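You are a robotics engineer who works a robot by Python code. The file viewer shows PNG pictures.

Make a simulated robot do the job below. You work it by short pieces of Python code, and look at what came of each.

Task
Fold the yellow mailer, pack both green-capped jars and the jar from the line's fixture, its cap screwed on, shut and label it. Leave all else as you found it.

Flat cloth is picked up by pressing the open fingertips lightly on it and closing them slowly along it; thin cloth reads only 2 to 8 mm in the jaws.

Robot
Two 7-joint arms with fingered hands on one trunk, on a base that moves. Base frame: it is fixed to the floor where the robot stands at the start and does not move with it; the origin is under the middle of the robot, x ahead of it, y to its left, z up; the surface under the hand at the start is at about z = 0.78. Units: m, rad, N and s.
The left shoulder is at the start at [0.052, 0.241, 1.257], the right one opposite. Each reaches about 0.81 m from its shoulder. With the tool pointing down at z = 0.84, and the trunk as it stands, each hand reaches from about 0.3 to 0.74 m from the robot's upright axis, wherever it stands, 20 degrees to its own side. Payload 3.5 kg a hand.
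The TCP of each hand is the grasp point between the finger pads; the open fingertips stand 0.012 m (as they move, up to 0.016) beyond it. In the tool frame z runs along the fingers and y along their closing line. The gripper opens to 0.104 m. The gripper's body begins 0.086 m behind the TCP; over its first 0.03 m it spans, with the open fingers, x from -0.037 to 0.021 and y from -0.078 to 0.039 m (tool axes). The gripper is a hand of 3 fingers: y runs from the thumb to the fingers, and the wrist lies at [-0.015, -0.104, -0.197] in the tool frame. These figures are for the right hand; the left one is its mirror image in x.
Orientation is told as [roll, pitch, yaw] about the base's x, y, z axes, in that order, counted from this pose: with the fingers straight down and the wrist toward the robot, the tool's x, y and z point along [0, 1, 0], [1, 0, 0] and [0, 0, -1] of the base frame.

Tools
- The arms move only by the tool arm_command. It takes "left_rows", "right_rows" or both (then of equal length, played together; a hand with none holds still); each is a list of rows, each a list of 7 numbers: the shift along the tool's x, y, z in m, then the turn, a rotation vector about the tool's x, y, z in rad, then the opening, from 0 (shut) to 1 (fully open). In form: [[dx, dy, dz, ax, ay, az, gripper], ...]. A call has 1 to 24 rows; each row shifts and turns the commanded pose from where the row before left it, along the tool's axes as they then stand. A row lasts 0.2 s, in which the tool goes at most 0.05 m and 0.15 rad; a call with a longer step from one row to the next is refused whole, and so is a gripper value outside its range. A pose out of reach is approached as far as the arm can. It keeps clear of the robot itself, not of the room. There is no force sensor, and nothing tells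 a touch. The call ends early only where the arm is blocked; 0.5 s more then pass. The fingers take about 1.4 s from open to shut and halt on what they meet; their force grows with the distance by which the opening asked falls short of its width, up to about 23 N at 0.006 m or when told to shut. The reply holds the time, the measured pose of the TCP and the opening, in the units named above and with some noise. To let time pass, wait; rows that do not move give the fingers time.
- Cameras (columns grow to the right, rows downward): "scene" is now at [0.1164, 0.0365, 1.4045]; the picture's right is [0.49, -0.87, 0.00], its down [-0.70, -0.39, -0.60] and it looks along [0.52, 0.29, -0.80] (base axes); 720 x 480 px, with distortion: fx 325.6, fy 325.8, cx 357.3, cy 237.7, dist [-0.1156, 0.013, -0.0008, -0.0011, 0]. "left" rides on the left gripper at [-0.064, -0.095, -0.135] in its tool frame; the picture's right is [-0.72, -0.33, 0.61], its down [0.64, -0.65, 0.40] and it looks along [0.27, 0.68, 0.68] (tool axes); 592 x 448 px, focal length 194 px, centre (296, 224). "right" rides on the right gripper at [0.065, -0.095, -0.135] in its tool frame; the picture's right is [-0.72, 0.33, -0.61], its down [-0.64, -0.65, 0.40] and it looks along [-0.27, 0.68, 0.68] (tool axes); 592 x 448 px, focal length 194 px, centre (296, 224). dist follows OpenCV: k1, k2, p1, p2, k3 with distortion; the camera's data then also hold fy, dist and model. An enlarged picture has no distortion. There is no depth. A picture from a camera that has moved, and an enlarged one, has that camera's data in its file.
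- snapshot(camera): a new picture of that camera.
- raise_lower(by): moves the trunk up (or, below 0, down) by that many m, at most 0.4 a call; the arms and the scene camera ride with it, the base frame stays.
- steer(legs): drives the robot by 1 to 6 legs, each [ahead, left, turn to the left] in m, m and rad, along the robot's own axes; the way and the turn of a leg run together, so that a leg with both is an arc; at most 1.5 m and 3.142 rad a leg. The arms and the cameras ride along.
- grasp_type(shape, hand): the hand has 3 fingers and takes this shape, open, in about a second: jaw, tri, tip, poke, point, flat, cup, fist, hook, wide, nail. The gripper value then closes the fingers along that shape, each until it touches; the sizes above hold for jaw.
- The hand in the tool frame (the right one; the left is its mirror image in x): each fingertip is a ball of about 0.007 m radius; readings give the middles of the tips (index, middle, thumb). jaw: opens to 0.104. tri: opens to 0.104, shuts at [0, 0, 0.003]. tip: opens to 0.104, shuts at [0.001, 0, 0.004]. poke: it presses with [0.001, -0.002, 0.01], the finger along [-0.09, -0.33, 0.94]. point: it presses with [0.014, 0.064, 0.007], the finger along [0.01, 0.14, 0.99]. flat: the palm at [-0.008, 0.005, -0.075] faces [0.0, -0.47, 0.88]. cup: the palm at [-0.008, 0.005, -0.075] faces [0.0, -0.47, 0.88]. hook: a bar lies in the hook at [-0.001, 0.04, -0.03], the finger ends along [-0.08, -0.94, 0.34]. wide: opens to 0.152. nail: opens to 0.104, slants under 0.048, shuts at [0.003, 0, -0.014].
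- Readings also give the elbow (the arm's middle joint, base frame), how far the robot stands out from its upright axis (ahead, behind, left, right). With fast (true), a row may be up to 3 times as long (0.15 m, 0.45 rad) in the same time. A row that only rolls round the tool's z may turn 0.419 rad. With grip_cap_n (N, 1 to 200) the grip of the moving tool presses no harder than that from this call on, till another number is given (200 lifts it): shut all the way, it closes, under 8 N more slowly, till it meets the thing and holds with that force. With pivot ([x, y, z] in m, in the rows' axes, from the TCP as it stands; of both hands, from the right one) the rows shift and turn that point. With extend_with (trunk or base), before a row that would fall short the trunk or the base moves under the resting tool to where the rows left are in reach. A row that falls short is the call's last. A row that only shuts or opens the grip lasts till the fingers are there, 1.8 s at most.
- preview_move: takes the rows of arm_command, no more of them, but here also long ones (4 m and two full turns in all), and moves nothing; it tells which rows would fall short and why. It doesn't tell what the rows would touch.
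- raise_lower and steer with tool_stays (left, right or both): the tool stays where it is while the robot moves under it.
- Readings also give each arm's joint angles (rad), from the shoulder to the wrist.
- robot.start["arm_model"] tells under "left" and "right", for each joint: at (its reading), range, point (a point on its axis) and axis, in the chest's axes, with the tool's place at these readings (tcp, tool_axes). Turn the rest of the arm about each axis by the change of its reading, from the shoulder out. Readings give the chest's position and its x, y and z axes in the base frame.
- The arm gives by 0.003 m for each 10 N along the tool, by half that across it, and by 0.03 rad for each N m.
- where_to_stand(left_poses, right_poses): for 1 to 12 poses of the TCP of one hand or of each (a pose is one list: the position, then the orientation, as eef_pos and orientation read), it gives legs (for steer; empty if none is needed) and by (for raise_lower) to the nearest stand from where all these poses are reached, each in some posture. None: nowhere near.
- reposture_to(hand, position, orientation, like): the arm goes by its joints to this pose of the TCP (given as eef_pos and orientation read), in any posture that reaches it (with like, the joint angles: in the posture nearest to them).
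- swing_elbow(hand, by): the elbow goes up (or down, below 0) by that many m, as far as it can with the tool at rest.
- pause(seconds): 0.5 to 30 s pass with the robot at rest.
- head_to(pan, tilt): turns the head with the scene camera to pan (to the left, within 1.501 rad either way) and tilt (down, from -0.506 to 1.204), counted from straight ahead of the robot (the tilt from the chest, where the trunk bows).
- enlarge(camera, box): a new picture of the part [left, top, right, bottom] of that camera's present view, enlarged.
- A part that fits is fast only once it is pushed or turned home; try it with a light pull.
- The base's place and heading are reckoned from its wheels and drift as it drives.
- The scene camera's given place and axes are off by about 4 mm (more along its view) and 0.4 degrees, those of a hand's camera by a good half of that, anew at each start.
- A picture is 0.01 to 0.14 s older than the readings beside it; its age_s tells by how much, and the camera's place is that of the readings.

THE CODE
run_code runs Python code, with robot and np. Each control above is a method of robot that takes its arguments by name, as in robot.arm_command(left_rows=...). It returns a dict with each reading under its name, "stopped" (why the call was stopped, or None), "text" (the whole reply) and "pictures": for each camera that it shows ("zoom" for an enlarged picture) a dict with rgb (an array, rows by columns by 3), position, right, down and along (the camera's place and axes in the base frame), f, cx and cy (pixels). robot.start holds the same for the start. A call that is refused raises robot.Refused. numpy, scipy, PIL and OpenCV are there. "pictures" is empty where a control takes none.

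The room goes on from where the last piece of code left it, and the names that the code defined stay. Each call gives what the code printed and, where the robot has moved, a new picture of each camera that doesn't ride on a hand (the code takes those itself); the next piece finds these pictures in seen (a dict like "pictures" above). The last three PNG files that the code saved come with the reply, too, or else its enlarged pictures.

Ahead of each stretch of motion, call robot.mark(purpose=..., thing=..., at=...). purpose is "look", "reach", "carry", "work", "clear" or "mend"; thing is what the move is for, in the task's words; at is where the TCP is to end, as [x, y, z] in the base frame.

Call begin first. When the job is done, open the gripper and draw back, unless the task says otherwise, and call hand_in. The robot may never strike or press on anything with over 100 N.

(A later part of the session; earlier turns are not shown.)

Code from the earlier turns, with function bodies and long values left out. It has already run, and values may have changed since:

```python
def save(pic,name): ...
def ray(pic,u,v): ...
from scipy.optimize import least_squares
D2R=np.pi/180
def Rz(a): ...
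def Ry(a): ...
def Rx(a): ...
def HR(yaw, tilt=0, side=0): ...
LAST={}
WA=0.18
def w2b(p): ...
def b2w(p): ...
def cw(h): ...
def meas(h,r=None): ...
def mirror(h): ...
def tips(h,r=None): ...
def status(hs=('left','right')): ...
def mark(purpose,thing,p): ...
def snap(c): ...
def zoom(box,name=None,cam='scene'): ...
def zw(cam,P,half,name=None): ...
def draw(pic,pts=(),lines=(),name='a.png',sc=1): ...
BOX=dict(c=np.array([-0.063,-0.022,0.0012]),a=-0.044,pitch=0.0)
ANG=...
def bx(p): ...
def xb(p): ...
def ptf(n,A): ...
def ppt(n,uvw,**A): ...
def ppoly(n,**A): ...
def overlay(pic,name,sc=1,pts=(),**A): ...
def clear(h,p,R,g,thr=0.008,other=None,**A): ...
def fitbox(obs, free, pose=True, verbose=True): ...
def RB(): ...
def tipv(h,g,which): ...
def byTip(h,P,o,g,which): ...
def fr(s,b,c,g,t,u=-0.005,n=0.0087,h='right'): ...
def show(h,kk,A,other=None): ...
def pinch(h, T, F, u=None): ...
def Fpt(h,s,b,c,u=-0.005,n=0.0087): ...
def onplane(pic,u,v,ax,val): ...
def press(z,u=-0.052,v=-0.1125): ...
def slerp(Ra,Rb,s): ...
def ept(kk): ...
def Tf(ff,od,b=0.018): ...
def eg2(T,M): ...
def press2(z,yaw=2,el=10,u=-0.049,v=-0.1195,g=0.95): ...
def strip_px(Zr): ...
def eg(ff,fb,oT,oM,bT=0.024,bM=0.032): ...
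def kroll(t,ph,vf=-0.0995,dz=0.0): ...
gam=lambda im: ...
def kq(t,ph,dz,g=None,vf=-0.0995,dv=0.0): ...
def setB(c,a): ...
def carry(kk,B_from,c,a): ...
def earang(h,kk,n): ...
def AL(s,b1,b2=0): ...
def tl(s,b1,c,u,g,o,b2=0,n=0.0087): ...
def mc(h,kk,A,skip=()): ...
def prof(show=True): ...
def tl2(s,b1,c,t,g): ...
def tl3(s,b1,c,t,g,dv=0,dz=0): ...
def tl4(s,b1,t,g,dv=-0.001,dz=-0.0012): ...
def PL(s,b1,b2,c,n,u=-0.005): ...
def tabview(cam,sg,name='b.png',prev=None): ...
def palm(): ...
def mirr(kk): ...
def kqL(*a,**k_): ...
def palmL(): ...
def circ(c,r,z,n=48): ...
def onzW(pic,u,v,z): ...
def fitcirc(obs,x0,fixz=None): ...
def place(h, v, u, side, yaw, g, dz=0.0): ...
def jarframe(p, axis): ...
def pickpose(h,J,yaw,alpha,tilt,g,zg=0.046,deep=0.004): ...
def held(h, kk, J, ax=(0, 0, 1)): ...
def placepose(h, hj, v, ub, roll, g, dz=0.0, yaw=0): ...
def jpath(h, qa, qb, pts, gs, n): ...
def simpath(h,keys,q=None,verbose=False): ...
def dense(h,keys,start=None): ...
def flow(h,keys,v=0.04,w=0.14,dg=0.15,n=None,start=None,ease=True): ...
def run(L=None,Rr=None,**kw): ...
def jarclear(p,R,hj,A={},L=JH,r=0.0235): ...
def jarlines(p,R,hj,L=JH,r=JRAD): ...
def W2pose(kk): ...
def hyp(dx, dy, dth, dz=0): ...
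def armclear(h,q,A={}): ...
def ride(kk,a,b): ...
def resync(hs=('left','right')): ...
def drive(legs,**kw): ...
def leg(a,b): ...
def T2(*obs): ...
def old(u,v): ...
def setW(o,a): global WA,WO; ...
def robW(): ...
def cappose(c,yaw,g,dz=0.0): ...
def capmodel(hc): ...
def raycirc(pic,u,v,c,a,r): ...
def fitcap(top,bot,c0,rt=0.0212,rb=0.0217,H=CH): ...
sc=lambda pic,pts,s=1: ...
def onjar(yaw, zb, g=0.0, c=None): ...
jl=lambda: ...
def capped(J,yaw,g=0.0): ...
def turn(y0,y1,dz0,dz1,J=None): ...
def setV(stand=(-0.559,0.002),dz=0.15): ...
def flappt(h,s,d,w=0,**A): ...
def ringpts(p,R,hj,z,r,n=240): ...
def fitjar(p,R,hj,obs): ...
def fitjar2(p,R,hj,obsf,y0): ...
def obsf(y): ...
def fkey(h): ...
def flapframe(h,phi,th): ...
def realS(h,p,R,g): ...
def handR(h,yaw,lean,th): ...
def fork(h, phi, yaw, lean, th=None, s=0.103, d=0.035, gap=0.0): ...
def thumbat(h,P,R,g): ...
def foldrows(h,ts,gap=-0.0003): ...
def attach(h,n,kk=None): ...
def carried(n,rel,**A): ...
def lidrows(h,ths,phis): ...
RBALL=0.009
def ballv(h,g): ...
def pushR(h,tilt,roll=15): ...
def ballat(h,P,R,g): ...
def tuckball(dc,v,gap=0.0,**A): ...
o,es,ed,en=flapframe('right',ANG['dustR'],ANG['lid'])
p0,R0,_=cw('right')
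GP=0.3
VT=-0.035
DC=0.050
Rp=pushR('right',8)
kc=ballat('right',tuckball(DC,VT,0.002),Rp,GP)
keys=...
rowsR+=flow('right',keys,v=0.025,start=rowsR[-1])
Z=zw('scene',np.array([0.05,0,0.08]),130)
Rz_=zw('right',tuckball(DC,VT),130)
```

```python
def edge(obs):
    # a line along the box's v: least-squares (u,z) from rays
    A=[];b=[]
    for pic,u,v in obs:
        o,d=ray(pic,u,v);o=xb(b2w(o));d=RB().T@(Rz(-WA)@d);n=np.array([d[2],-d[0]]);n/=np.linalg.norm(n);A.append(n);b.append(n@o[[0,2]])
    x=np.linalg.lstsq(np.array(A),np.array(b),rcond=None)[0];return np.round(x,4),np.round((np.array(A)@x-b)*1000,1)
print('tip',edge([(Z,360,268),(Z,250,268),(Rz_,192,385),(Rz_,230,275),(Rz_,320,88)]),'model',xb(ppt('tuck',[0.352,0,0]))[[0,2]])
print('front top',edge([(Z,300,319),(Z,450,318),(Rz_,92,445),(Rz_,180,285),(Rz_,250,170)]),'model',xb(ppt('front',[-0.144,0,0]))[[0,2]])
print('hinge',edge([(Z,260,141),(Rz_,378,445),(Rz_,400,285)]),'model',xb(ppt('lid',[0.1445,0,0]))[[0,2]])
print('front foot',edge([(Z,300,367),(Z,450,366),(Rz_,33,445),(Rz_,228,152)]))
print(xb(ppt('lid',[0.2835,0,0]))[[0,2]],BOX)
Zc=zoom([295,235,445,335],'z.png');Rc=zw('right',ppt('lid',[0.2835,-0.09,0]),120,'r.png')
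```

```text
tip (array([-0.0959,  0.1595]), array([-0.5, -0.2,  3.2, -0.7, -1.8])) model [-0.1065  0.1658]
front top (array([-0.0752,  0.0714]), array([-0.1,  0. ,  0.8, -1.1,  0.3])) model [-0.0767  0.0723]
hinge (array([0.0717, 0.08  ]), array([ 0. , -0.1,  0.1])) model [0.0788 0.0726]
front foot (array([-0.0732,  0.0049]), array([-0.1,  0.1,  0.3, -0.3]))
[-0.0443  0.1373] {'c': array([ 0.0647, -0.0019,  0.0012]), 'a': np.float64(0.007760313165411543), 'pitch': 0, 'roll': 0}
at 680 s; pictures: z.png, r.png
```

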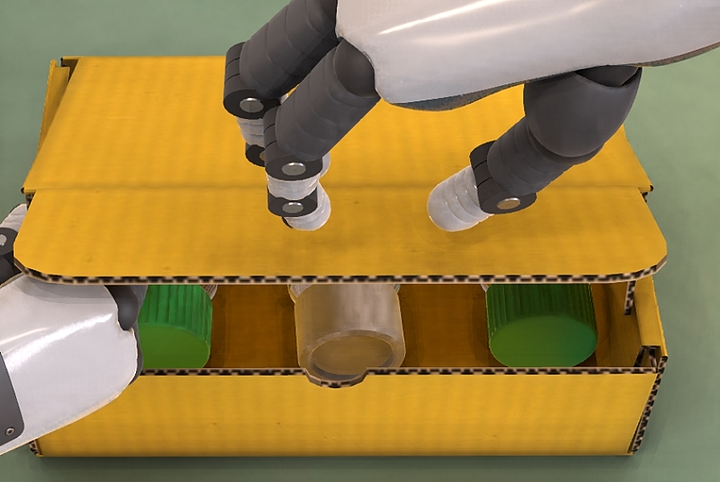

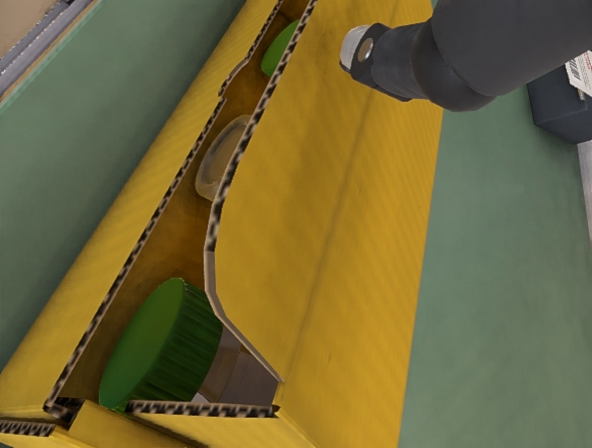

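```python
tipE=edge([(Zc,360,280),(Zc,150,279),(Rc,211,245),(Rc,235,165),(Rc,300,28)]);print('tip',tipE)
crE=edge([(Zc,150,189),(Zc,400,188),(Rc,283,378),(Rc,330,230),(Rc,372,100)]);print('crease',crE,np.linalg.norm(tipE[0]-crE[0]))
print('front top',edge([(Zc,200,373),(Zc,500,372),(Rc,55,400),(Rc,150,225),(Rc,255,45)]))
print('hinge on z',xb(onzW(Zc,150,57,0.075)),xb(onzW(Rc,402,440,0.075)),xb(onzW(Rc,425,230,0.075)))
print('tip corners',[np.round(xb(onzW(Zc,u,v,z_)),4) for u,v,z_ in[(14,255,0.155),(667,252,0.155),(55,278,0.1607),(635,279,0.1607),(21,190,0.1385),(653,189,0.1385)]])
print('front corners',[np.round(xb(onzW(Zc,u,v,z_)),4) for u,v,z_ in[(660,372,0.0735),(634,455,0.0),(42,456,0.0),(51,60,0.075)]])
```

```text
tip (array([-0.093 ,  0.1553]), array([-0.6,  0.1,  2.6, -0.8, -1.4]))
crease (array([-0.1901,  0.3288]), array([-0.8, -0.9,  0.9,  0.6,  0.1])) 0.19882318778251193
front top (array([-0.0682,  0.058 ]), array([ 0.1, -0.1,  0.9, -0.7, -0.1]))
hinge on z [0.0763 0.0762 0.0738] [ 0.0807 -0.088   0.0738] [ 0.0766 -0.0045  0.0738]
tip corners [array([-0.0824,  0.103 ,  0.1538]), array([-0.0826, -0.1053,  0.1538]), array([-0.0951,  0.0878,  0.1595]), array([-0.0967, -0.0921,  0.1595]), array([-0.0436,  0.1078,  0.1373]), array([-0.0448, -0.1096,  0.1373])]
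front corners [array([-0.0773, -0.1171,  0.0723]), array([-0.0706, -0.1197, -0.0012]), array([-0.0697,  0.1153, -0.0012]), array([0.075 , 0.1185, 0.0738])]
at 680 s; pictures: none, as the robot has not moved
```

```python
for nm,a,b in[('crease R',(653,189),(274,412)),('tuck root R',(641,196),(283,380)),('tip R',(635,279),(209,250)),('front top R',(657,373),(52,405)),('notch',(339,385),(221,92))]:
    try: print(nm,np.round(xb(T2(Zc,*a,Rc,*b)),4))
    except Exception as e: print(e);break
Lf=snap('left');overlay(Lf,'l.png',sc=1.5)
```

```text
too many values to unpack (expected 3)
at 680 s; pictures: l.png
```

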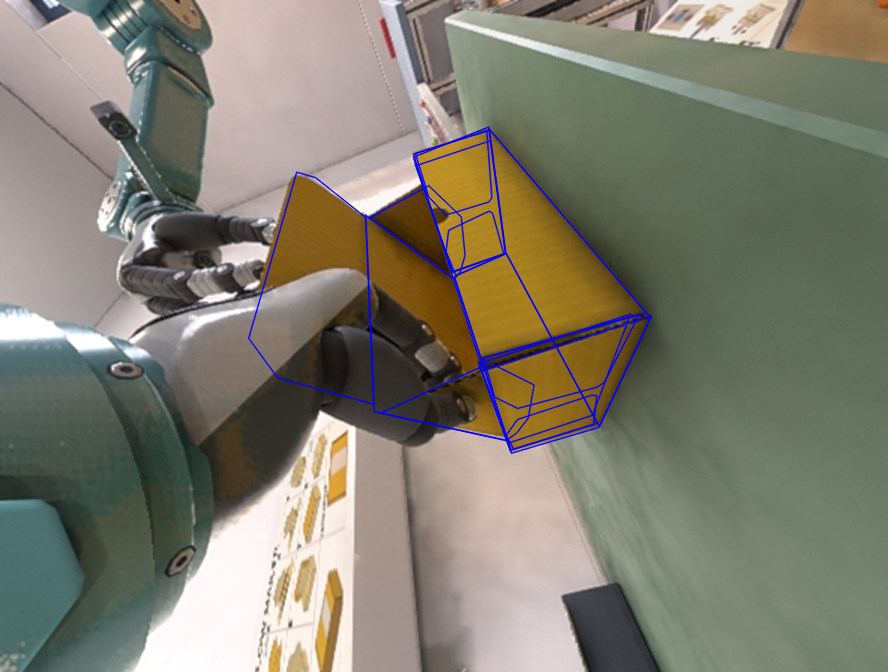

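```python
def ballW(h): p,R=meas(h);return p+R@(np.array(LAST[h+'_fingertips'][2])+[0,0.001,0.0045])
def ballring(pic,c,r=RBALL):
    d=w2b(c)-np.array(pic['position']);d=Rz(-WA)@d/np.linalg.norm(d);e1=np.cross(d,[0,0,1.]);e1/=np.linalg.norm(e1);e2=np.cross(d,e1);t=np.linspace(0,2*np.pi,30)[:,None];return c+r*(np.cos(t)*e1+np.sin(t)*e2)
b=ballW('right');print(xb(b),xb(tuckball(DC,VT)))
draw(Zc,lines=[ballring(Zc,b)],name='a.png');Lz=zw('left',b,40);draw(Lz,lines=[ballring(Lz,b),ppoly('tuck')],name='l.png');draw(Rc,lines=[ballring(Rc,b)],name='r.png')
o,es,ed,en=flapframe('left',ANG['dustL'],ANG['lid']);p0,R0,_=cw('left')
Rh=pushR('left',-5,15);GH=0.3
def hingeball(v,gap=0.0,s=0.004): return ppt('lid',[0.1445+s,v,0],lid=95)+[0,0,0.00115+RBALL+gap]
kh=ballat('left',hingeball(0.075,0.012),Rh,GH)
keys=[(p0+0.045*es,R0,0.22),(p0+0.058*es+[0,0.045,0],R0,0.22),(p0+0.058*es+[0,0.085,0.01],slerp(R0,Rh,0.15),0.22),(np.array([0.05,0.17,0.16]),slerp(R0,Rh,0.55),GH),(kh[0]+[-0.012,0.05,0.035],slerp(R0,Rh,0.9),GH),kh]
rowsL=[(p0,R0,0.12),(p0,R0,0.22),(p0+0.004*es,R0,0.22)];rowsL+=flow('left',keys,v=0.025,start=rowsL[-1])
for k in rowsL: print(np.round(k[0],3),clear('left',*k,thr=0.008,other=kc))
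simpath('left',rowsL,verbose=True);o_=run(rowsL,None,preview=True)
```

```text
[-0.0842 -0.0321  0.1796] [-0.0855 -0.035   0.1674]
[0.041 0.097 0.096] ['lid:middle1.0 2', 'tuck:palm0.0 1', 'dustL:thumb3.0 -2']
[0.041 0.097 0.096] ['lid:middle1.2 1', 'tuck:palm0.0 1', 'dustL:thumb3.0 4']
[0.037 0.097 0.098] ['lid:middle1.2 1', 'tuck:palm0.0 1', 'dustL:thumb3.0 4']
[0.026 0.097 0.104] ['lid:middle1.8 1', 'tuck:middle1.0 0', 'dustL:thumb3.0 4']
[0.005 0.097 0.115] ['lid:middle3.0 2', 'tuck:middle1.0 -1']
[-0.004  0.116  0.12 ] ['lid:middle3.0 6', 'tuck:middle1.0 -2']
[-0.01   0.139  0.123] ['tuck:middle1.0 -1']
[-0.011  0.162  0.128] []
[-0.008  0.182  0.134] []
[0.008 0.178 0.141] []
[0.024 0.175 0.148] []
[0.04  0.172 0.156] []
[0.057 0.164 0.159] []
[0.075 0.149 0.155] []
[0.093 0.134 0.151] []
[0.111 0.118 0.147] []
[0.128 0.103 0.142] []
[0.133 0.083 0.128] []
[0.138 0.064 0.115] []
[0.14  0.054 0.108] []
[0.041 0.097 0.096] [ 0.79  0.85 -1.38  2.12 -0.62 -0.63  0.33] 0.0000 0.39
[0.041 0.097 0.096] [ 0.75  0.84 -1.34  2.12 -0.6  -0.62  0.29] 0.0000 0.39
[0.037 0.097 0.098] [ 0.72  0.84 -1.31  2.14 -0.59 -0.62  0.26] 0.0000 0.38
[0.026 0.097 0.104] [ 0.69  0.85 -1.28  2.18 -0.57 -0.64  0.22] 0.0000 0.33
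[0.005 0.097 0.115] [ 0.64  0.88 -1.27  2.28 -0.56 -0.69  0.16] 0.0000 0.24
[-0.004  0.116  0.12 ] [ 0.59  0.95 -1.22  2.32 -0.58 -0.66  0.18] 0.0000 0.19
[-0.01   0.139  0.123] [ 0.53  1.04 -1.16  2.35 -0.61 -0.6   0.24] 0.0000 0.16
[-0.011  0.162  0.128] [ 0.58  1.16 -1.14  2.38 -0.43 -0.51  0.25] 0.0000 0.13
[-0.008  0.182  0.134] [ 0.71  1.27 -1.17  2.38 -0.15 -0.4   0.19] 0.0000 0.13
[0.008 0.178 0.141] [ 1.01  1.26 -1.34  2.32  0.35 -0.36 -0.08] 0.0000 0.20
[0.024 0.175 0.148] [ 1.28  1.22 -1.49  2.22  0.9  -0.35 -0.42] 0.0000 0.29
[0.04  0.172 0.156] [ 1.39  1.16 -1.52  2.09  1.43 -0.42 -0.78] 0.0000 0.42
[0.057 0.164 0.159] [ 1.36  1.06 -1.4   1.94  1.7  -0.58 -0.96] 0.0000 0.57
[0.075 0.149 0.155] [ 1.3   0.93 -1.28  1.78  1.79 -0.74 -1.01] 0.0000 0.74
[0.093 0.134 0.151] [ 1.26  0.79 -1.17  1.59  1.83 -0.91 -1.05] 0.0000 0.92
[0.111 0.118 0.147] [ 1.25  0.63 -1.07  1.37  1.84 -1.07 -1.09] 0.0000 0.93
[0.128 0.103 0.142] [ 1.27  0.47 -1.    1.12  1.84 -1.22 -1.15] 0.0000 0.78
[0.133 0.083 0.128] [ 1.26  0.37 -0.95  0.97  1.8  -1.28 -1.18] 0.0000 0.73
[0.138 0.064 0.115] [ 1.27  0.25 -0.92  0.79  1.77 -1.32 -1.24] 0.0000 0.65
[0.14  0.054 0.108] [ 1.29  0.18 -0.89  0.67  1.74 -1.35 -1.29] 0.0000 0.58
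margin 0.13 err 0.0000 maxstep 0.55 end [ 1.29  0.18 -0.89  0.67  1.74 -1.35 -1.29]
20 rows; every row is in reach
at 680 s; pictures: scene, a.png, l.png, r.png
```

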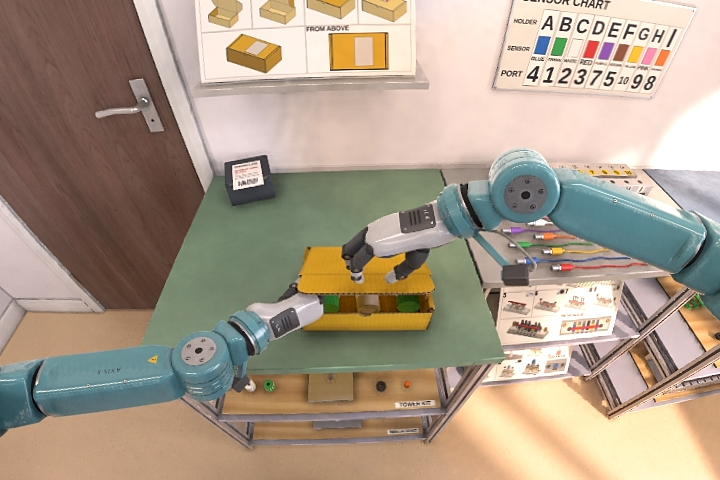

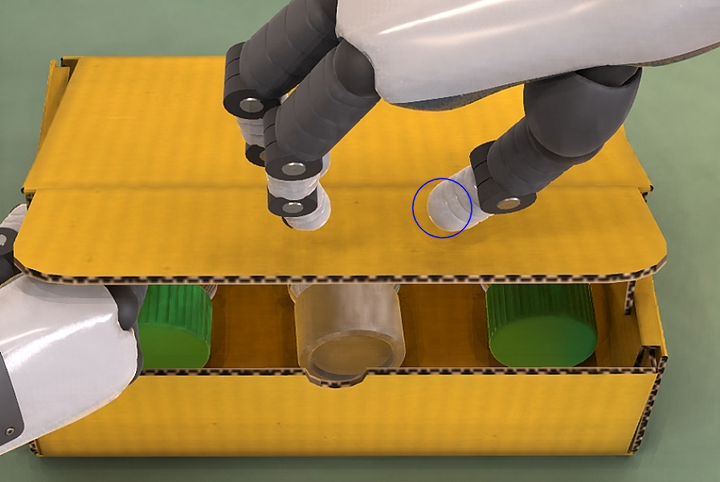

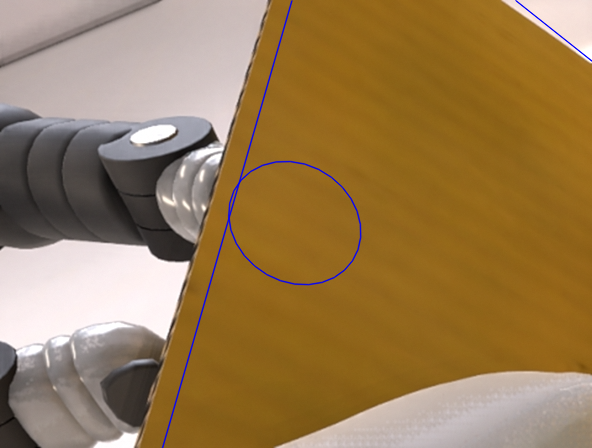

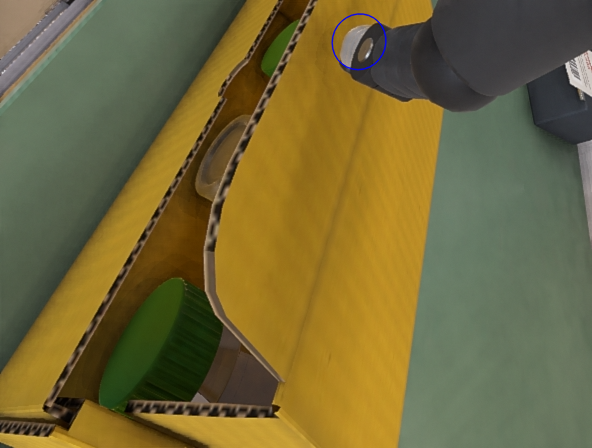

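```python
RBALL=0.008
def ballv(h,g): return tipv(h,g,'thumb')+[0,0.0,0.004]
nl=ppt('lid',[0.2,0,1])-ppt('lid',[0.2,0,0])
kc=ballat('right',tuckball(DC,VT,0.003)+[0.002,0,0],Rp,GP)
kh=ballat('left',hingeball(0.075,0.012),Rh,GH)
keys=[(p0+0.045*es+0.004*nl,R0,0.22),(p0+0.058*es+0.005*nl+[0,0.045,0],R0,0.22),(p0+0.058*es+[0,0.085,0.006],slerp(R0,Rh,0.15),0.22),(np.array([0.05,0.17,0.16]),slerp(R0,Rh,0.55),GH),(kh[0]+[-0.012,0.05,0.035],slerp(R0,Rh,0.9),GH),kh]
rowsL=[(p0,R0,0.0),(p0,R0,0.12),(p0,R0,0.22),(p0+0.004*es,R0,0.22)];rowsL+=flow('left',keys,v=0.025,start=rowsL[-1])
c=cw('right');rowsR=[(0.5*(c[0]+kc[0]),kc[1],GP)]+[kc]*(len(rowsL)-1)
mark('reach','back edge of the mailer, to hold it down',kh[0])
r=run(rowsL,rowsR)
Z=zw('scene',np.array([0.06,0,0.08]),110);overlay(Z,'o.png')
Lz=zw('left',hingeball(0.075),90);overlay(Lz,'l.png')
Rz_=zw('right',tuckball(DC,VT)-[0,0.03,0.03],150);overlay(Rz_,'r.png')
```

```text
left W [0.1386 0.0541 0.1055] err mm [-1.5  1.1 -1.3] rot err [ 0.003  0.004 -0.   ] open 0.0316 q [ 1.36  0.22 -1.17  0.67  2.01 -1.26 -1.32]
right W [-0.0209 -0.0159  0.1822] err mm [-1.4  0.9  0.2] rot err [-0.004  0.004  0.   ] open 0.029 q [ 1.37  0.74 -1.32  1.98  1.63 -0.81 -0.54]
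at 687 s; pictures: scene, o.png, l.png, r.png
```

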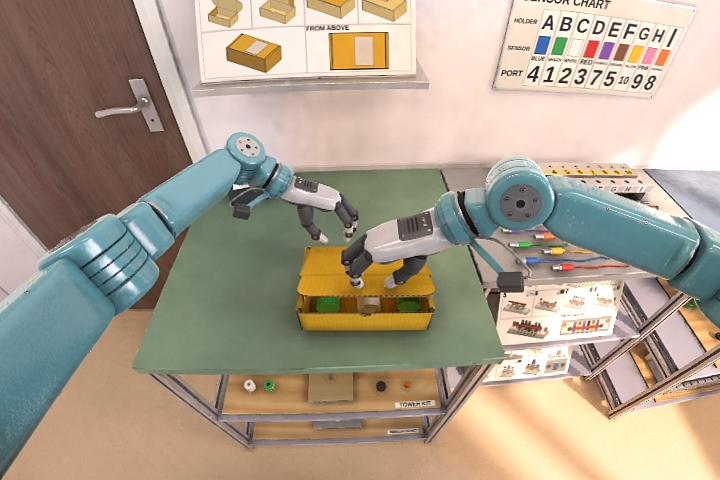

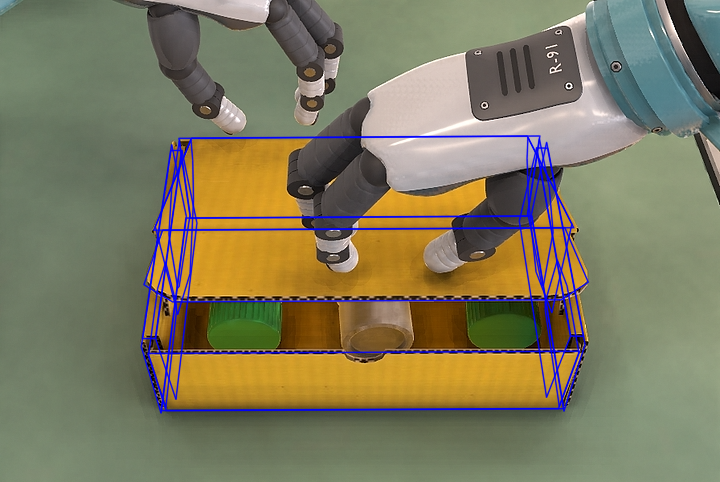

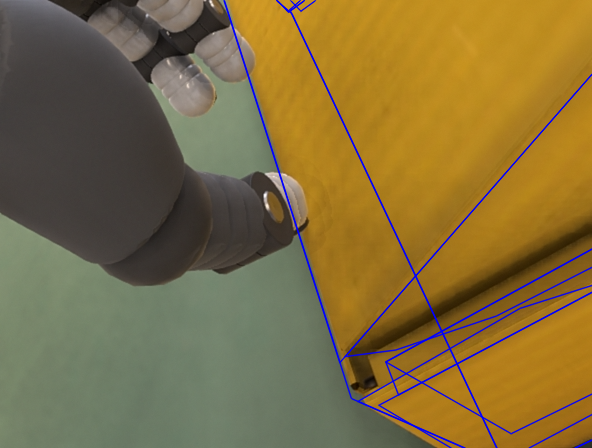

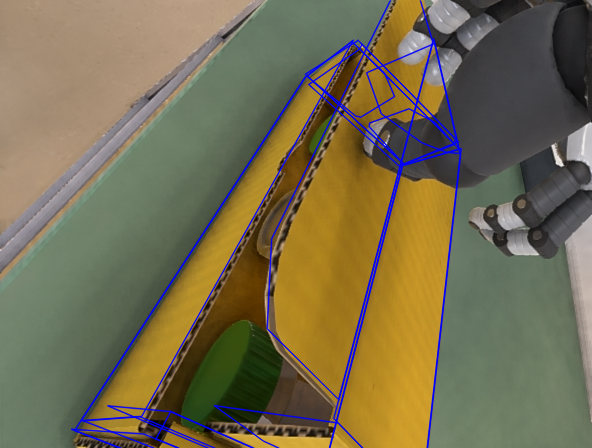

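```python
from scipy.optimize import brentq
H2=xb(ppt('lid',[0.1445,0,0]))[[0,2]]+[-0.0008,0];E2=xb(ppt('front',[-0.144,0,-0.00115]))[[0,2]];LL=0.139;TT=0.0685
def chain(th,phi,dc=DC,gap=0.0):
    C=H2+LL*np.array([-np.sin(th*D2R),np.cos(th*D2R)]);be=(th+phi-90)*D2R;t=np.array([-np.cos(be),-np.sin(be)]);n=np.array([-np.sin(be),np.cos(be)])
    return C,C+TT*t,C+dc*t+(0.00115+RBALL+gap)*n,-(E2-C)@n-0.00115,(E2-C)@t
print(H2,E2)
for phi in (0,10,20,30,40,50,60,70,75,80,84,88,90,92):
    try:
        th=brentq(lambda th:chain(th,phi)[3],55,100)
        C,T,B,cl,al=chain(th,phi);print(phi,'th %.1f beta %.1f'%(th,th+phi-90),'C',np.round(C,4),'tip',np.round(T,4),'ball',np.round(B,4),'E at %.3f'%al)
    except Exception as e: print(phi,'none')
for th,phi in[(62,88),(62,92),(62,96),(60,92),(62,100),(65,98),(68,98),(70,97),(72,96)]:
    C,T,B,cl,al=chain(th,phi);print(th,phi,'tip',np.round(T,4),'ball',np.round(B,4),'r tip %.4f'%np.linalg.norm(T-H2))
```

```text
[0.078  0.0726] [-0.0778  0.0722]
0 th 89.7 beta -0.3 C [-0.061   0.0733] tip [-0.1295  0.0736] ball [-0.111   0.0827] E at 0.017
10 th 88.6 beta 8.6 C [-0.061  0.076] tip [-0.1287  0.0657] ball [-0.1118  0.0775] E at 0.017
20 th 87.5 beta 17.5 C [-0.0609  0.0788] tip [-0.1262  0.0582] ball [-0.1113  0.0725] E at 0.018
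30 th 86.2 beta 26.2 C [-0.0607  0.0819] tip [-0.1222  0.0517] ball [-0.1096  0.0681] E at 0.020
40 th 84.6 beta 34.6 C [-0.0604  0.0856] tip [-0.1168  0.0467] ball [-0.1068  0.0648] E at 0.022
50 th 82.7 beta 42.7 C [-0.0599  0.0903] tip [-0.1102  0.0439] ball [-0.1028  0.0632] E at 0.025
60 th 80.1 beta 50.1 C [-0.0589  0.0966] tip [-0.1029  0.044 ] ball [-0.098   0.0641] E at 0.031
70 th 76.4 beta 56.4 C [-0.0571  0.1054] tip [-0.0951  0.0484] ball [-0.0924  0.0689] E at 0.039
75 th 73.8 beta 58.8 C [-0.0555  0.1113] tip [-0.091   0.0527] ball [-0.0892  0.0733] E at 0.045
80 th 70.8 beta 60.8 C [-0.0533  0.1184] tip [-0.0867  0.0587] ball [-0.0857  0.0793] E at 0.052
84 th 67.8 beta 61.8 C [-0.0507  0.1252] tip [-0.0831  0.0648] ball [-0.0824  0.0855] E at 0.059
88 th 64.3 beta 62.3 C [-0.0473  0.1329] tip [-0.0791  0.0722] ball [-0.0786  0.0929] E at 0.068
90 th 62.4 beta 62.4 C [-0.0452  0.1371] tip [-0.0769  0.0764] ball [-0.0765  0.097 ] E at 0.073
92 th 60.3 beta 62.3 C [-0.0428  0.1415] tip [-0.0746  0.0808] ball [-0.0741  0.1015] E at 0.078
62 88 tip [-0.079   0.0786] ball [-0.0777  0.0992] r tip 0.1571
62 92 tip [-0.0748  0.0763] ball [-0.0749  0.097 ] r tip 0.1528
62 96 tip [-0.0704  0.0744] ball [-0.072  0.095] r tip 0.1484
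60 92 tip [-0.0746  0.0817] ball [-0.074   0.1023] r tip 0.1528
62 100 tip [-0.0659  0.0727] ball [-0.0689  0.0932] r tip 0.1439
65 98 tip [-0.068   0.0659] ball [-0.0714  0.0862] r tip 0.1462
68 98 tip [-0.0675  0.0582] ball [-0.0719  0.0784] r tip 0.1462
70 97 tip [-0.068   0.0534] ball [-0.0728  0.0735] r tip 0.1473
72 96 tip [-0.0685  0.0486] ball [-0.0736  0.0686] r tip 0.1484
at 687 s; pictures: none, as the robot has not moved
```

```python
def B3(B,v): return bx([B[0],v,B[1]])
OFFR=np.array([0.0015,0,0])
def tk(B,tilt): return ballat('right',B3(B,VT)+OFFR,pushR('right',tilt),GP)
hb=B3([H2[0]+0.0015,H2[1]+0.00115+RBALL+0.001],0.075)+[0.0015,0,0.0013]
khp=ballat('left',hb-[0,0,0.0038],Rh,GH);kh1=ballat('left',hb+[0,0,0.002],Rh,GH)
mark('work','back edge of the mailer, held down',khp[0])
r=run([kh1,khp],None);print(xb(ballW('left')))
DC=0.052
rowsR=[tk(chain(th,0,DC)[2],8+(th-62)/4) for th in(64,68,73,78,83,87,89.5)]
for phi in(8,16,24,32,40,48,56):
    th=brentq(lambda th:chain(th,phi)[3],55,100);rowsR.append(tk(chain(th,phi,DC)[2],max(15,15+0.55*(th+phi-90))))
for k in rowsR[-8:]: print(np.round(k[0],3),[c for c in clear('right',*k,thr=0.008,other=khp,lid=88,tuck=56) if not c.startswith('tuck')])
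simpath('right',rowsR)
mark('work','tuck flap of the mailer',rowsR[-1][0])
r=run(None,rowsR);status(['left']);print(xb(ballW('right')))
ANG.update(lid=81+5.7,tuck=56)
Z=zw('scene',np.array([0.04,0,0.06]),110);overlay(Z,'o.png')
Rz_=zw('right',ppt('lid',[0.2835,-0.08,0]),170);overlay(Rz_,'r.png');save(Rz_,'r0.png')
```

```text
left W [0.1455 0.0538 0.0924] err mm [-0.8  0.8 -0.8] rot err [ 0.002  0.002 -0.001] open 0.0317 q [ 1.37  0.14 -1.15  0.48  2.01 -1.29 -1.42]
[0.0819 0.0748 0.0785]
[-0.05  -0.017  0.096] []
[-0.051 -0.017  0.091] []
[-0.052 -0.017  0.086] []
[-0.052 -0.017  0.082] []
[-0.051 -0.017  0.078] []
[-0.049 -0.017  0.075] []
[-0.046 -0.017  0.073] []
[-0.043 -0.017  0.072] []
margin 0.33 err 0.0000 maxstep 0.10 end [ 0.65  0.75 -1.1   2.19  0.63 -0.6  -0.67]
right W [-0.0482 -0.0175  0.0729] err mm [-5.3 -0.6  0.9] rot err [-0.006  0.003  0.003] open 0.0299 q [ 0.84  0.81 -1.34  2.2   0.47 -0.52 -0.4 ]
left W [0.1436 0.0533 0.0921] err mm [-2.7  0.3 -1.1] rot err [ 0.004  0.003 -0.   ] open 0.0329 q [ 1.37  0.13 -1.15  0.47  2.01 -1.3  -1.43]
[-0.104  -0.0347  0.0608]
at 691 s; pictures: scene, o.png, r.png, r0.png
```

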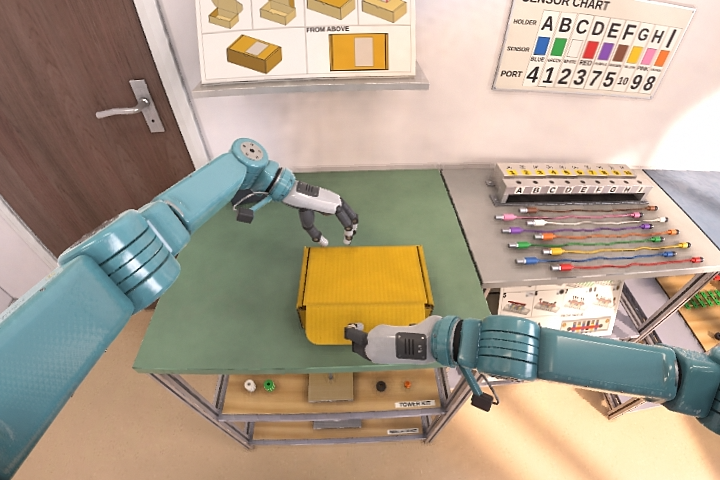

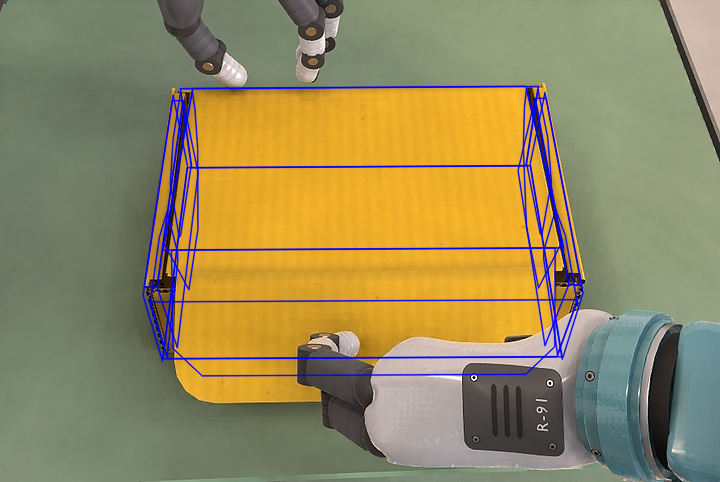

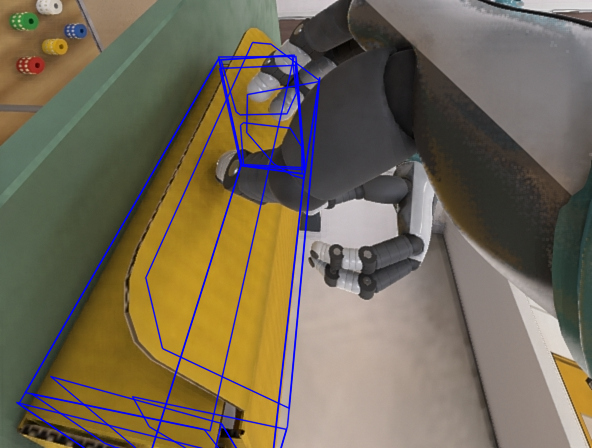

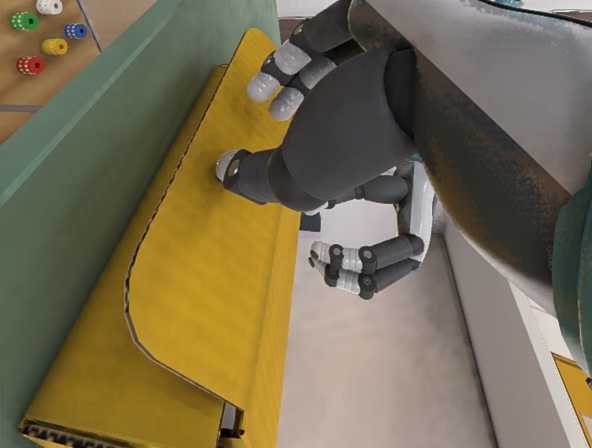

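```python
Zc=zoom([290,230,445,360],'z.png');print(Zc['rgb'].shape)
Lz=zw('left',hingeball(0.075),90,'l.png')
Rk=zw('right',ppt('lid',[0.2835,-0.107,0]),80,'r.png')
```

```text
(482, 720, 3)
at 691 s; pictures: z.png, l.png, r.png
```

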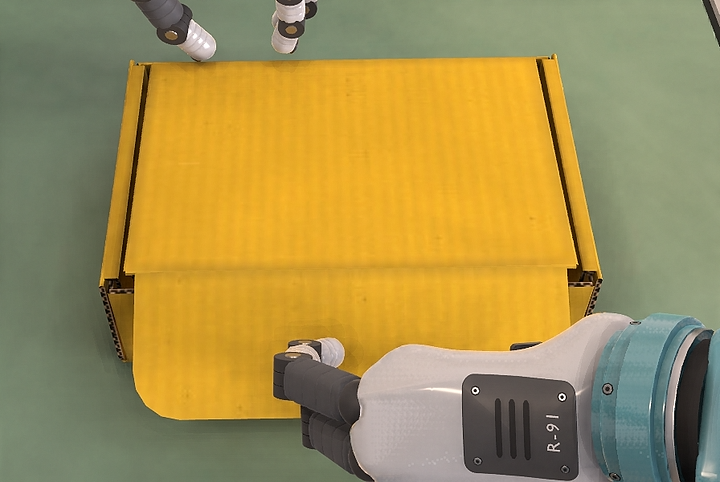

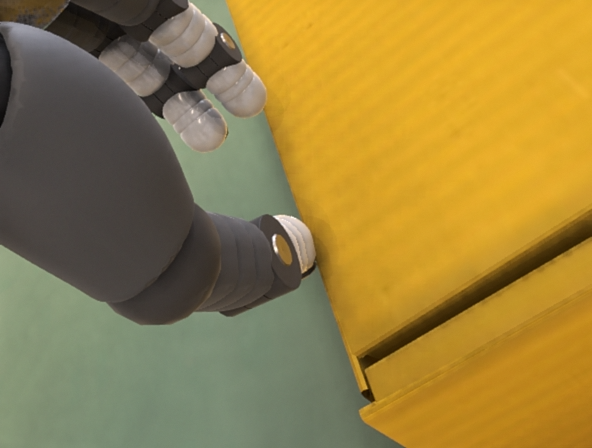

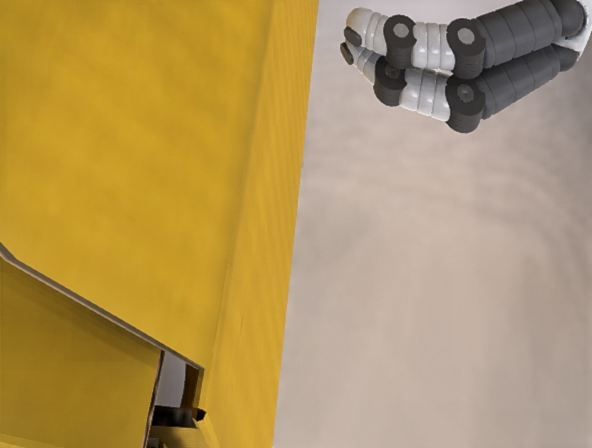

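```python
obs4=[(Zc,130,61,'sideL',(0.073,0.191)),(Zc,99,283,'sideL',(-0.073,0.191)),(Zc,555,55,'sideR',(0.073,-0.191)),(Zc,602,277,'sideR',(-0.073,-0.191)),(Zc,124,361,'base',(-0.0715,0.118)),
(Zc,104,292,'front',(-0.144,0.115)),(Zc,597,286,'front',(-0.144,-0.115)),(Zc,150,64,'lid',(0.1445,0.107)),(Zc,537,58,'lid',(0.1445,-0.107)),(Zc,125,273,'lid',(0.2835,0.107)),(Zc,579,267,'lid',(0.2835,-0.107)),
(Zc,165,419,'tuck',(0.352,0.087)),(Rz_,127,290,'tuck',(0.352,-0.087)),(Rz_,250,28,'tuck',(0.352,0.087)),(Rz_,242,410,'tuck',(0.2835,-0.1025)),(Rz_,20,422,'base',(-0.0715,-0.118)),(Rz_,223,66,'base',(-0.0715,0.118)),(Lz,362,411,'sideL',(0.073,0.191)),(Lz,358,354,'lid',(0.1445,0.107))]
ANG.update(lid=92,tuck=40,back=88)
fitbox(obs4,['front','back','lid','tuck'])
overlay(Zc,'o.png');overlay(Rz_,'r.png');overlay(Lz,'l.png')
print('theta',ANG['lid']+ANG['back']-90,'ballR',xb(ballW('right')),'ballL',xb(ballW('left')),'H',xb(ppt('lid',[0.1445,0,0])),'C',xb(ppt('lid',[0.2835,0,0])),'E',xb(ppt('front',[-0.144,0,-0.00115])))
R_,t_=ptf('tuck',ANG);print('ball in tuck frame',(ballW('right')-t_)@R_-[0.2835,0,0],'E in tuck frame',(ppt('front',[-0.144,0,-0.00115])-t_)@R_-[0.2835,0,0])
```

```text
c [ 0.0715 -0.003   0.0012] a 1.2 deg {'front': np.float64(86.3), 'back': np.float64(90.9), 'lid': np.float64(86.4), 'tuck': np.float64(33.1)} res mm [1.7 2.7 0.4 0.9 0.8 3.3 0.8 2.2 0.9 1.5 1.6 1.7 7.1 2.4 2.1 1.5 3.9 1.5 1.7]
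theta 87.30088788870313 ballR [-0.1112 -0.0322  0.0608] ballL [0.0739 0.0762 0.0776] H [0.0703 0.     0.073 ] C [-0.0686  0.      0.0795] E [-0.0773  0.      0.0723]
ball in tuck frame [ 0.0463 -0.0322 -0.0054] E in tuck frame [0.0112 0.     0.0018]
at 691 s; pictures: o.png, r.png, l.png
```

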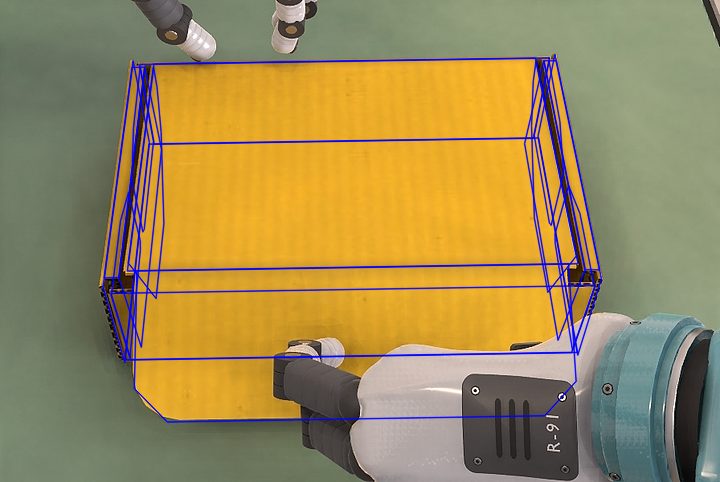

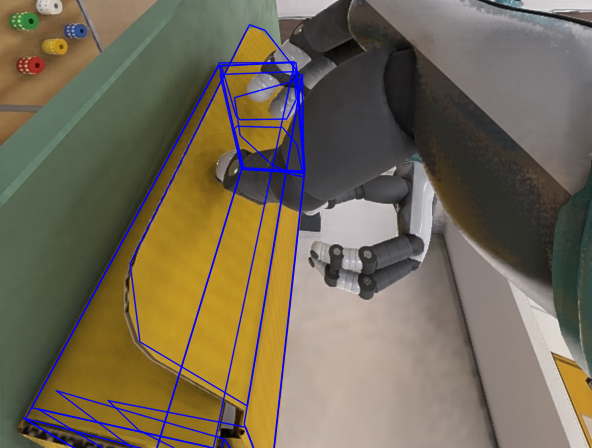

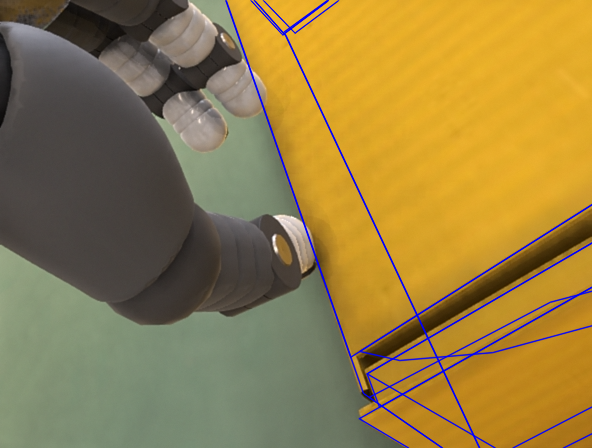

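```python
RBALL=0.006
Hb=xb(ppt('lid',[0.1445,0,0]))
def backstop(gap,z,g=1.0,v=0.012,tilt=12):
    def f(x):
        R=RB()@Rz(x[0])@Ry(-tilt*D2R)@HR(-90);p=bx([x[1],v,z]);return R,p
    def res(x):
        R,p=f(x);return [(xb(p+R@(tipv('left',g,w)+[0,0,0.003]))[0]-(Hb[0]+0.00115+0.007+gap))*1000 for w in('thumb','index')]
    x=least_squares(res,[0,0.08],x_scale=[0.05,0.005]).x;R,p=f(x);return (p+[0.0015,0,0.001],R,g)
k1=backstop(0.004,0.088);k2=backstop(0.003,0.072);k3=backstop(0.0,0.068)
c=cw('left');print(np.round(c[0],4),[np.round(k[0],4) for k in(k1,k2,k3)])
keys=[(c[0]+[0.003,-0.004,0.003],slerp(c[1],k1[1],0.15),0.4),k1,k2,k3]
rowsL=flow('left',keys,v=0.012,dg=0.14,ease=False)
for k in rowsL: print(np.round(k[0],4),round(k[2],2),clear('left',*k,thr=0.004))
print(clear('left',*k3,thr=0.02,lid=58))
simpath('left',rowsL);o_=run(rowsL,None,preview=True)
```

```text
[0.1463 0.053  0.0932] [array([0.1569, 0.0107, 0.0902]), array([0.1559, 0.0107, 0.0742]), array([0.1529, 0.0106, 0.0702])]
[0.1497 0.0467 0.0959] 0.44 []
[0.1514 0.0381 0.0945] 0.57 []
[0.1531 0.0295 0.0932] 0.71 []
[0.1549 0.0209 0.0918] 0.84 []
[0.1566 0.0123 0.0904] 0.98 []
[0.1563 0.0107 0.0808] 1.0 ['back:index3.0 4', 'lid:index3.0 4']
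[0.1529 0.0106 0.0702] 1.0 ['back:index2.2 -2', 'lid:index2.2 -2']
['back:index2.2 -2', 'lid:index2.2 -2']
margin 0.56 err 0.0000 maxstep 0.18 end [ 1.26  0.18 -1.13  0.98  1.39 -1.02 -0.99]
7 rows; every row is in reach
at 691 s; pictures: scene
```

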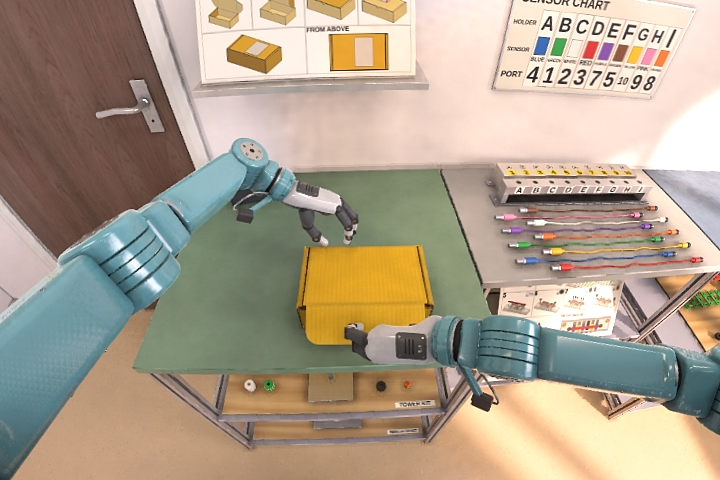

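```python
rowsL[-1]=backstop(0.0015,0.068)
mark('reach','back wall of the mailer, as a stop',rowsL[-1][0])
r=run(rowsL,None);print(np.round([xb(t) for t in tips('left')],4));status(['right'])
Zc=zoom([290,230,445,360]);overlay(Zc,'o.png');Lz=zw('left',hingeball(0.02),110);overlay(Lz,'l.png')
H2=Hb[[0,2]].copy();RBALL=0.0043
for Eu in(-0.0773,-0.0735):
    E2=np.array([Eu,0.0723]);print('E',Eu)
    for phi in (33,45,55,65,72,78,83,87,90):
        try:
            th=brentq(lambda th:chain(th,phi)[3],55,100)
            C,T,B,cl,al=chain(th,phi,0.047);print(phi,'th %.1f beta %.1f'%(th,th+phi-90),'C',np.round(C,4),'tip',np.round(T,4),'ball',np.round(B,4),'E at %.3f'%al)
        except Exception as e: print(phi,'none')
```

```text
left W [0.1548 0.0131 0.0698] err mm [ 0.4  2.5 -0.4] rot err [ 0.001 -0.001  0.007] open 0.1015 q [ 1.4   0.22 -1.44  0.98  1.66 -0.86 -0.97]
[[ 0.0827 -0.0452  0.0661]
 [ 0.0979 -0.0434  0.0671]
 [ 0.0819  0.073   0.0669]]
right W [-0.0472 -0.0164  0.0726] err mm [-4.3  0.6  0.6] rot err [-0.005 -0.001  0.004] open 0.0286 q [ 0.84  0.81 -1.34  2.19  0.47 -0.52 -0.4 ]
E -0.0773
33 th 87.6 beta 30.6 C [-0.0686  0.0788] tip [-0.1275  0.0439] ball [-0.1118  0.0596] E at 0.011
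45 th 86.4 beta 41.4 C [-0.0684  0.0817] tip [-0.1198  0.0363] ball [-0.1073  0.0546] E at 0.013
55 th 85.1 beta 50.1 C [-0.0682  0.085 ] tip [-0.1122  0.0325] ball [-0.1025  0.0524] E at 0.016
65 th 83.0 beta 58.0 C [-0.0677  0.0899] tip [-0.104   0.0318] ball [-0.0972  0.0529] E at 0.020
72 th 80.9 beta 62.9 C [-0.0669  0.095 ] tip [-0.0982  0.0341] ball [-0.0932  0.0557] E at 0.025
78 th 78.2 beta 66.2 C [-0.0658  0.1013] tip [-0.0934  0.0386] ball [-0.0897  0.0605] E at 0.031
83 th 75.2 beta 68.2 C [-0.0641  0.1084] tip [-0.0895  0.0448] ball [-0.0866  0.0668] E at 0.038
87 th 72.1 beta 69.1 C [-0.062   0.1157] tip [-0.0864  0.0517] ball [-0.0838  0.0737] E at 0.046
90 th 69.3 beta 69.3 C [-0.0598  0.1221] tip [-0.0839  0.058 ] ball [-0.0814  0.08  ] E at 0.053
E -0.0735
33 th 88.5 beta 31.5 C [-0.0687  0.0766] tip [-0.1271  0.0408] ball [-0.1116  0.0567] E at 0.006
45 th 87.8 beta 42.8 C [-0.0686  0.0784] tip [-0.1189  0.0319] ball [-0.1068  0.0505] E at 0.008
55 th 86.9 beta 51.9 C [-0.0685  0.0805] tip [-0.1108  0.0266] ball [-0.1018  0.0469] E at 0.010
65 th 85.5 beta 60.5 C [-0.0683  0.0839] tip [-0.102   0.0242] ball [-0.0962  0.0456] E at 0.013
72 th 84.0 beta 66.0 C [-0.0679  0.0876] tip [-0.0958  0.025 ] ball [-0.0921  0.0469] E at 0.016
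78 th 81.9 beta 69.9 C [-0.0673  0.0925] tip [-0.0908  0.0282] ball [-0.0886  0.0503] E at 0.021
83 th 79.3 beta 72.3 C [-0.0663  0.0987] tip [-0.0871  0.0334] ball [-0.0858  0.0555] E at 0.027
87 th 76.5 beta 73.5 C [-0.0649  0.1055] tip [-0.0843  0.0398] ball [-0.0834  0.062 ] E at 0.034
90 th 73.7 beta 73.7 C [-0.0631  0.1119] tip [-0.0823  0.0461] ball [-0.0815  0.0683] E at 0.041
at 693 s; pictures: scene, o.png, l.png
```

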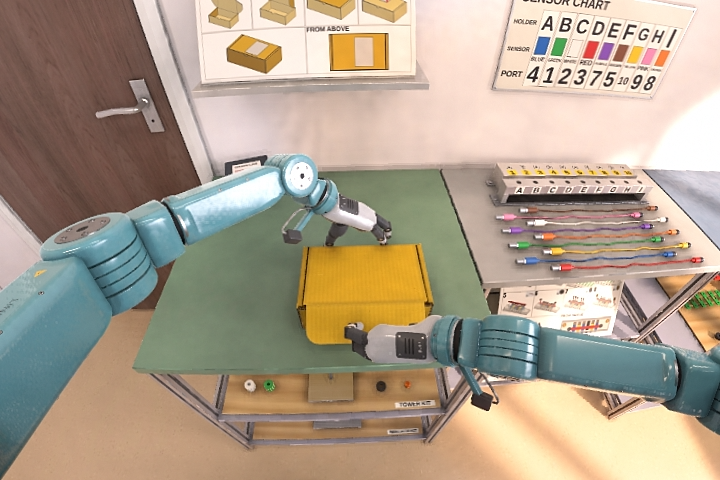

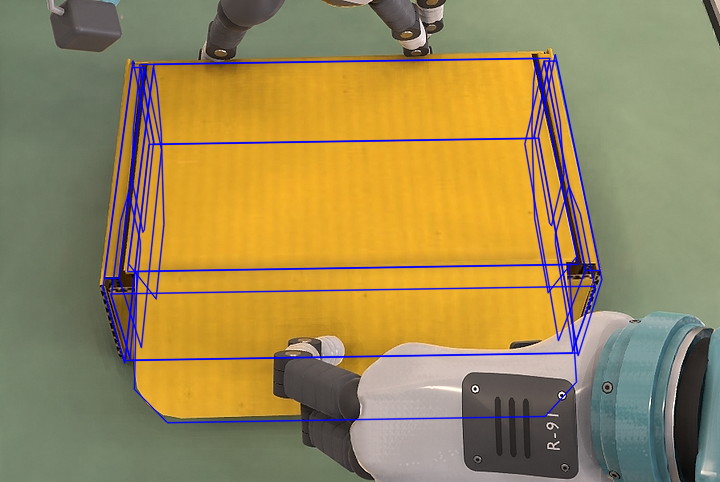

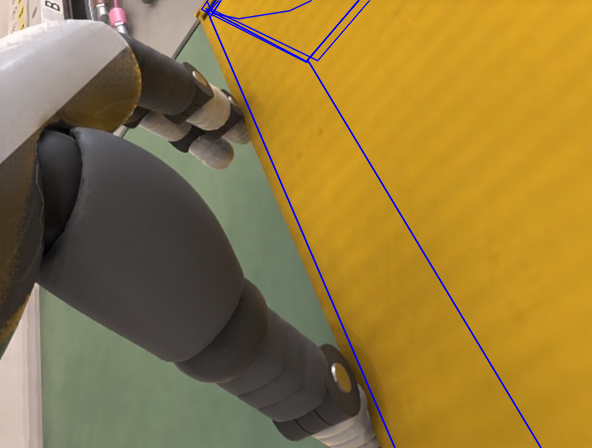

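```python
BOX['c']+=[0.0018,0.001,0];BOX['a']=1.8*D2R
def ballv(h,g): return tipv(h,g,'thumb')+[0,0.0,0.004]
b0=xb(ballW('right'));cb=cw('right');bc=xb(cb[0]+cb[1]@ballv('right',GP));print(b0,bc)
VT=bc[1];OFFR=np.array([0.004,0,0])
pts=[((-0.1095,0.0565),44),((-0.1058,0.0525),48),((-0.1015,0.050),52),((-0.0967,0.0495),55),((-0.0927,0.051),58)]
rowsR=[tk(B,t_) for B,t_ in pts]
for k in rowsR: print(np.round(k[0],3),[c for c in clear('right',*k,thr=0.01,lid=82,tuck=72) if not c.startswith('tuck')])
simpath('right',rowsR)
mark('work','tuck flap of the mailer',rowsR[-1][0])
r=run(None,rowsR);status(['left']);print(xb(ballW('right')))
ANG.update(lid=81.5,tuck=72)
Zc=zoom([290,230,445,360],'z.png')
Rz_=zw('right',ppt('lid',[0.2835,-0.08,0]),170);overlay(Rz_,'r.png');overlay(Zc,'o.png')
```

```text
[-0.1123 -0.0314  0.0619] [-0.1093 -0.0323  0.0619]
[-0.04  -0.017  0.066] ['jm:index3.0 16']
[-0.037 -0.017  0.062] ['jm:index3.0 10']
[-0.033 -0.017  0.058] ['jm:index3.0 5']
[-0.029 -0.017  0.057] ['jm:index3.0 2']
[-0.025 -0.017  0.058] ['front:thumb3.0 8', 'jm:index3.0 1']
margin 0.36 err 0.0000 maxstep 0.08 end [ 0.59  0.76 -1.18  2.09  0.2  -0.34 -0.6 ]
right W [-0.0311 -0.0157  0.0575] err mm [-6.1  1.  -0.9] rot err [0.003 0.009 0.001] open 0.0284 q [ 0.61  0.77 -1.23  2.11  0.11 -0.34 -0.49]
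left W [0.156  0.0103 0.0703] err mm [ 1.6 -0.3  0.1] rot err [-0.004 -0.002  0.008] open 0.0952 q [ 1.4   0.22 -1.44  0.98  1.66 -0.86 -0.97]
[-0.0957 -0.0291  0.0468]
at 698 s; pictures: scene, z.png, r.png, o.png
```

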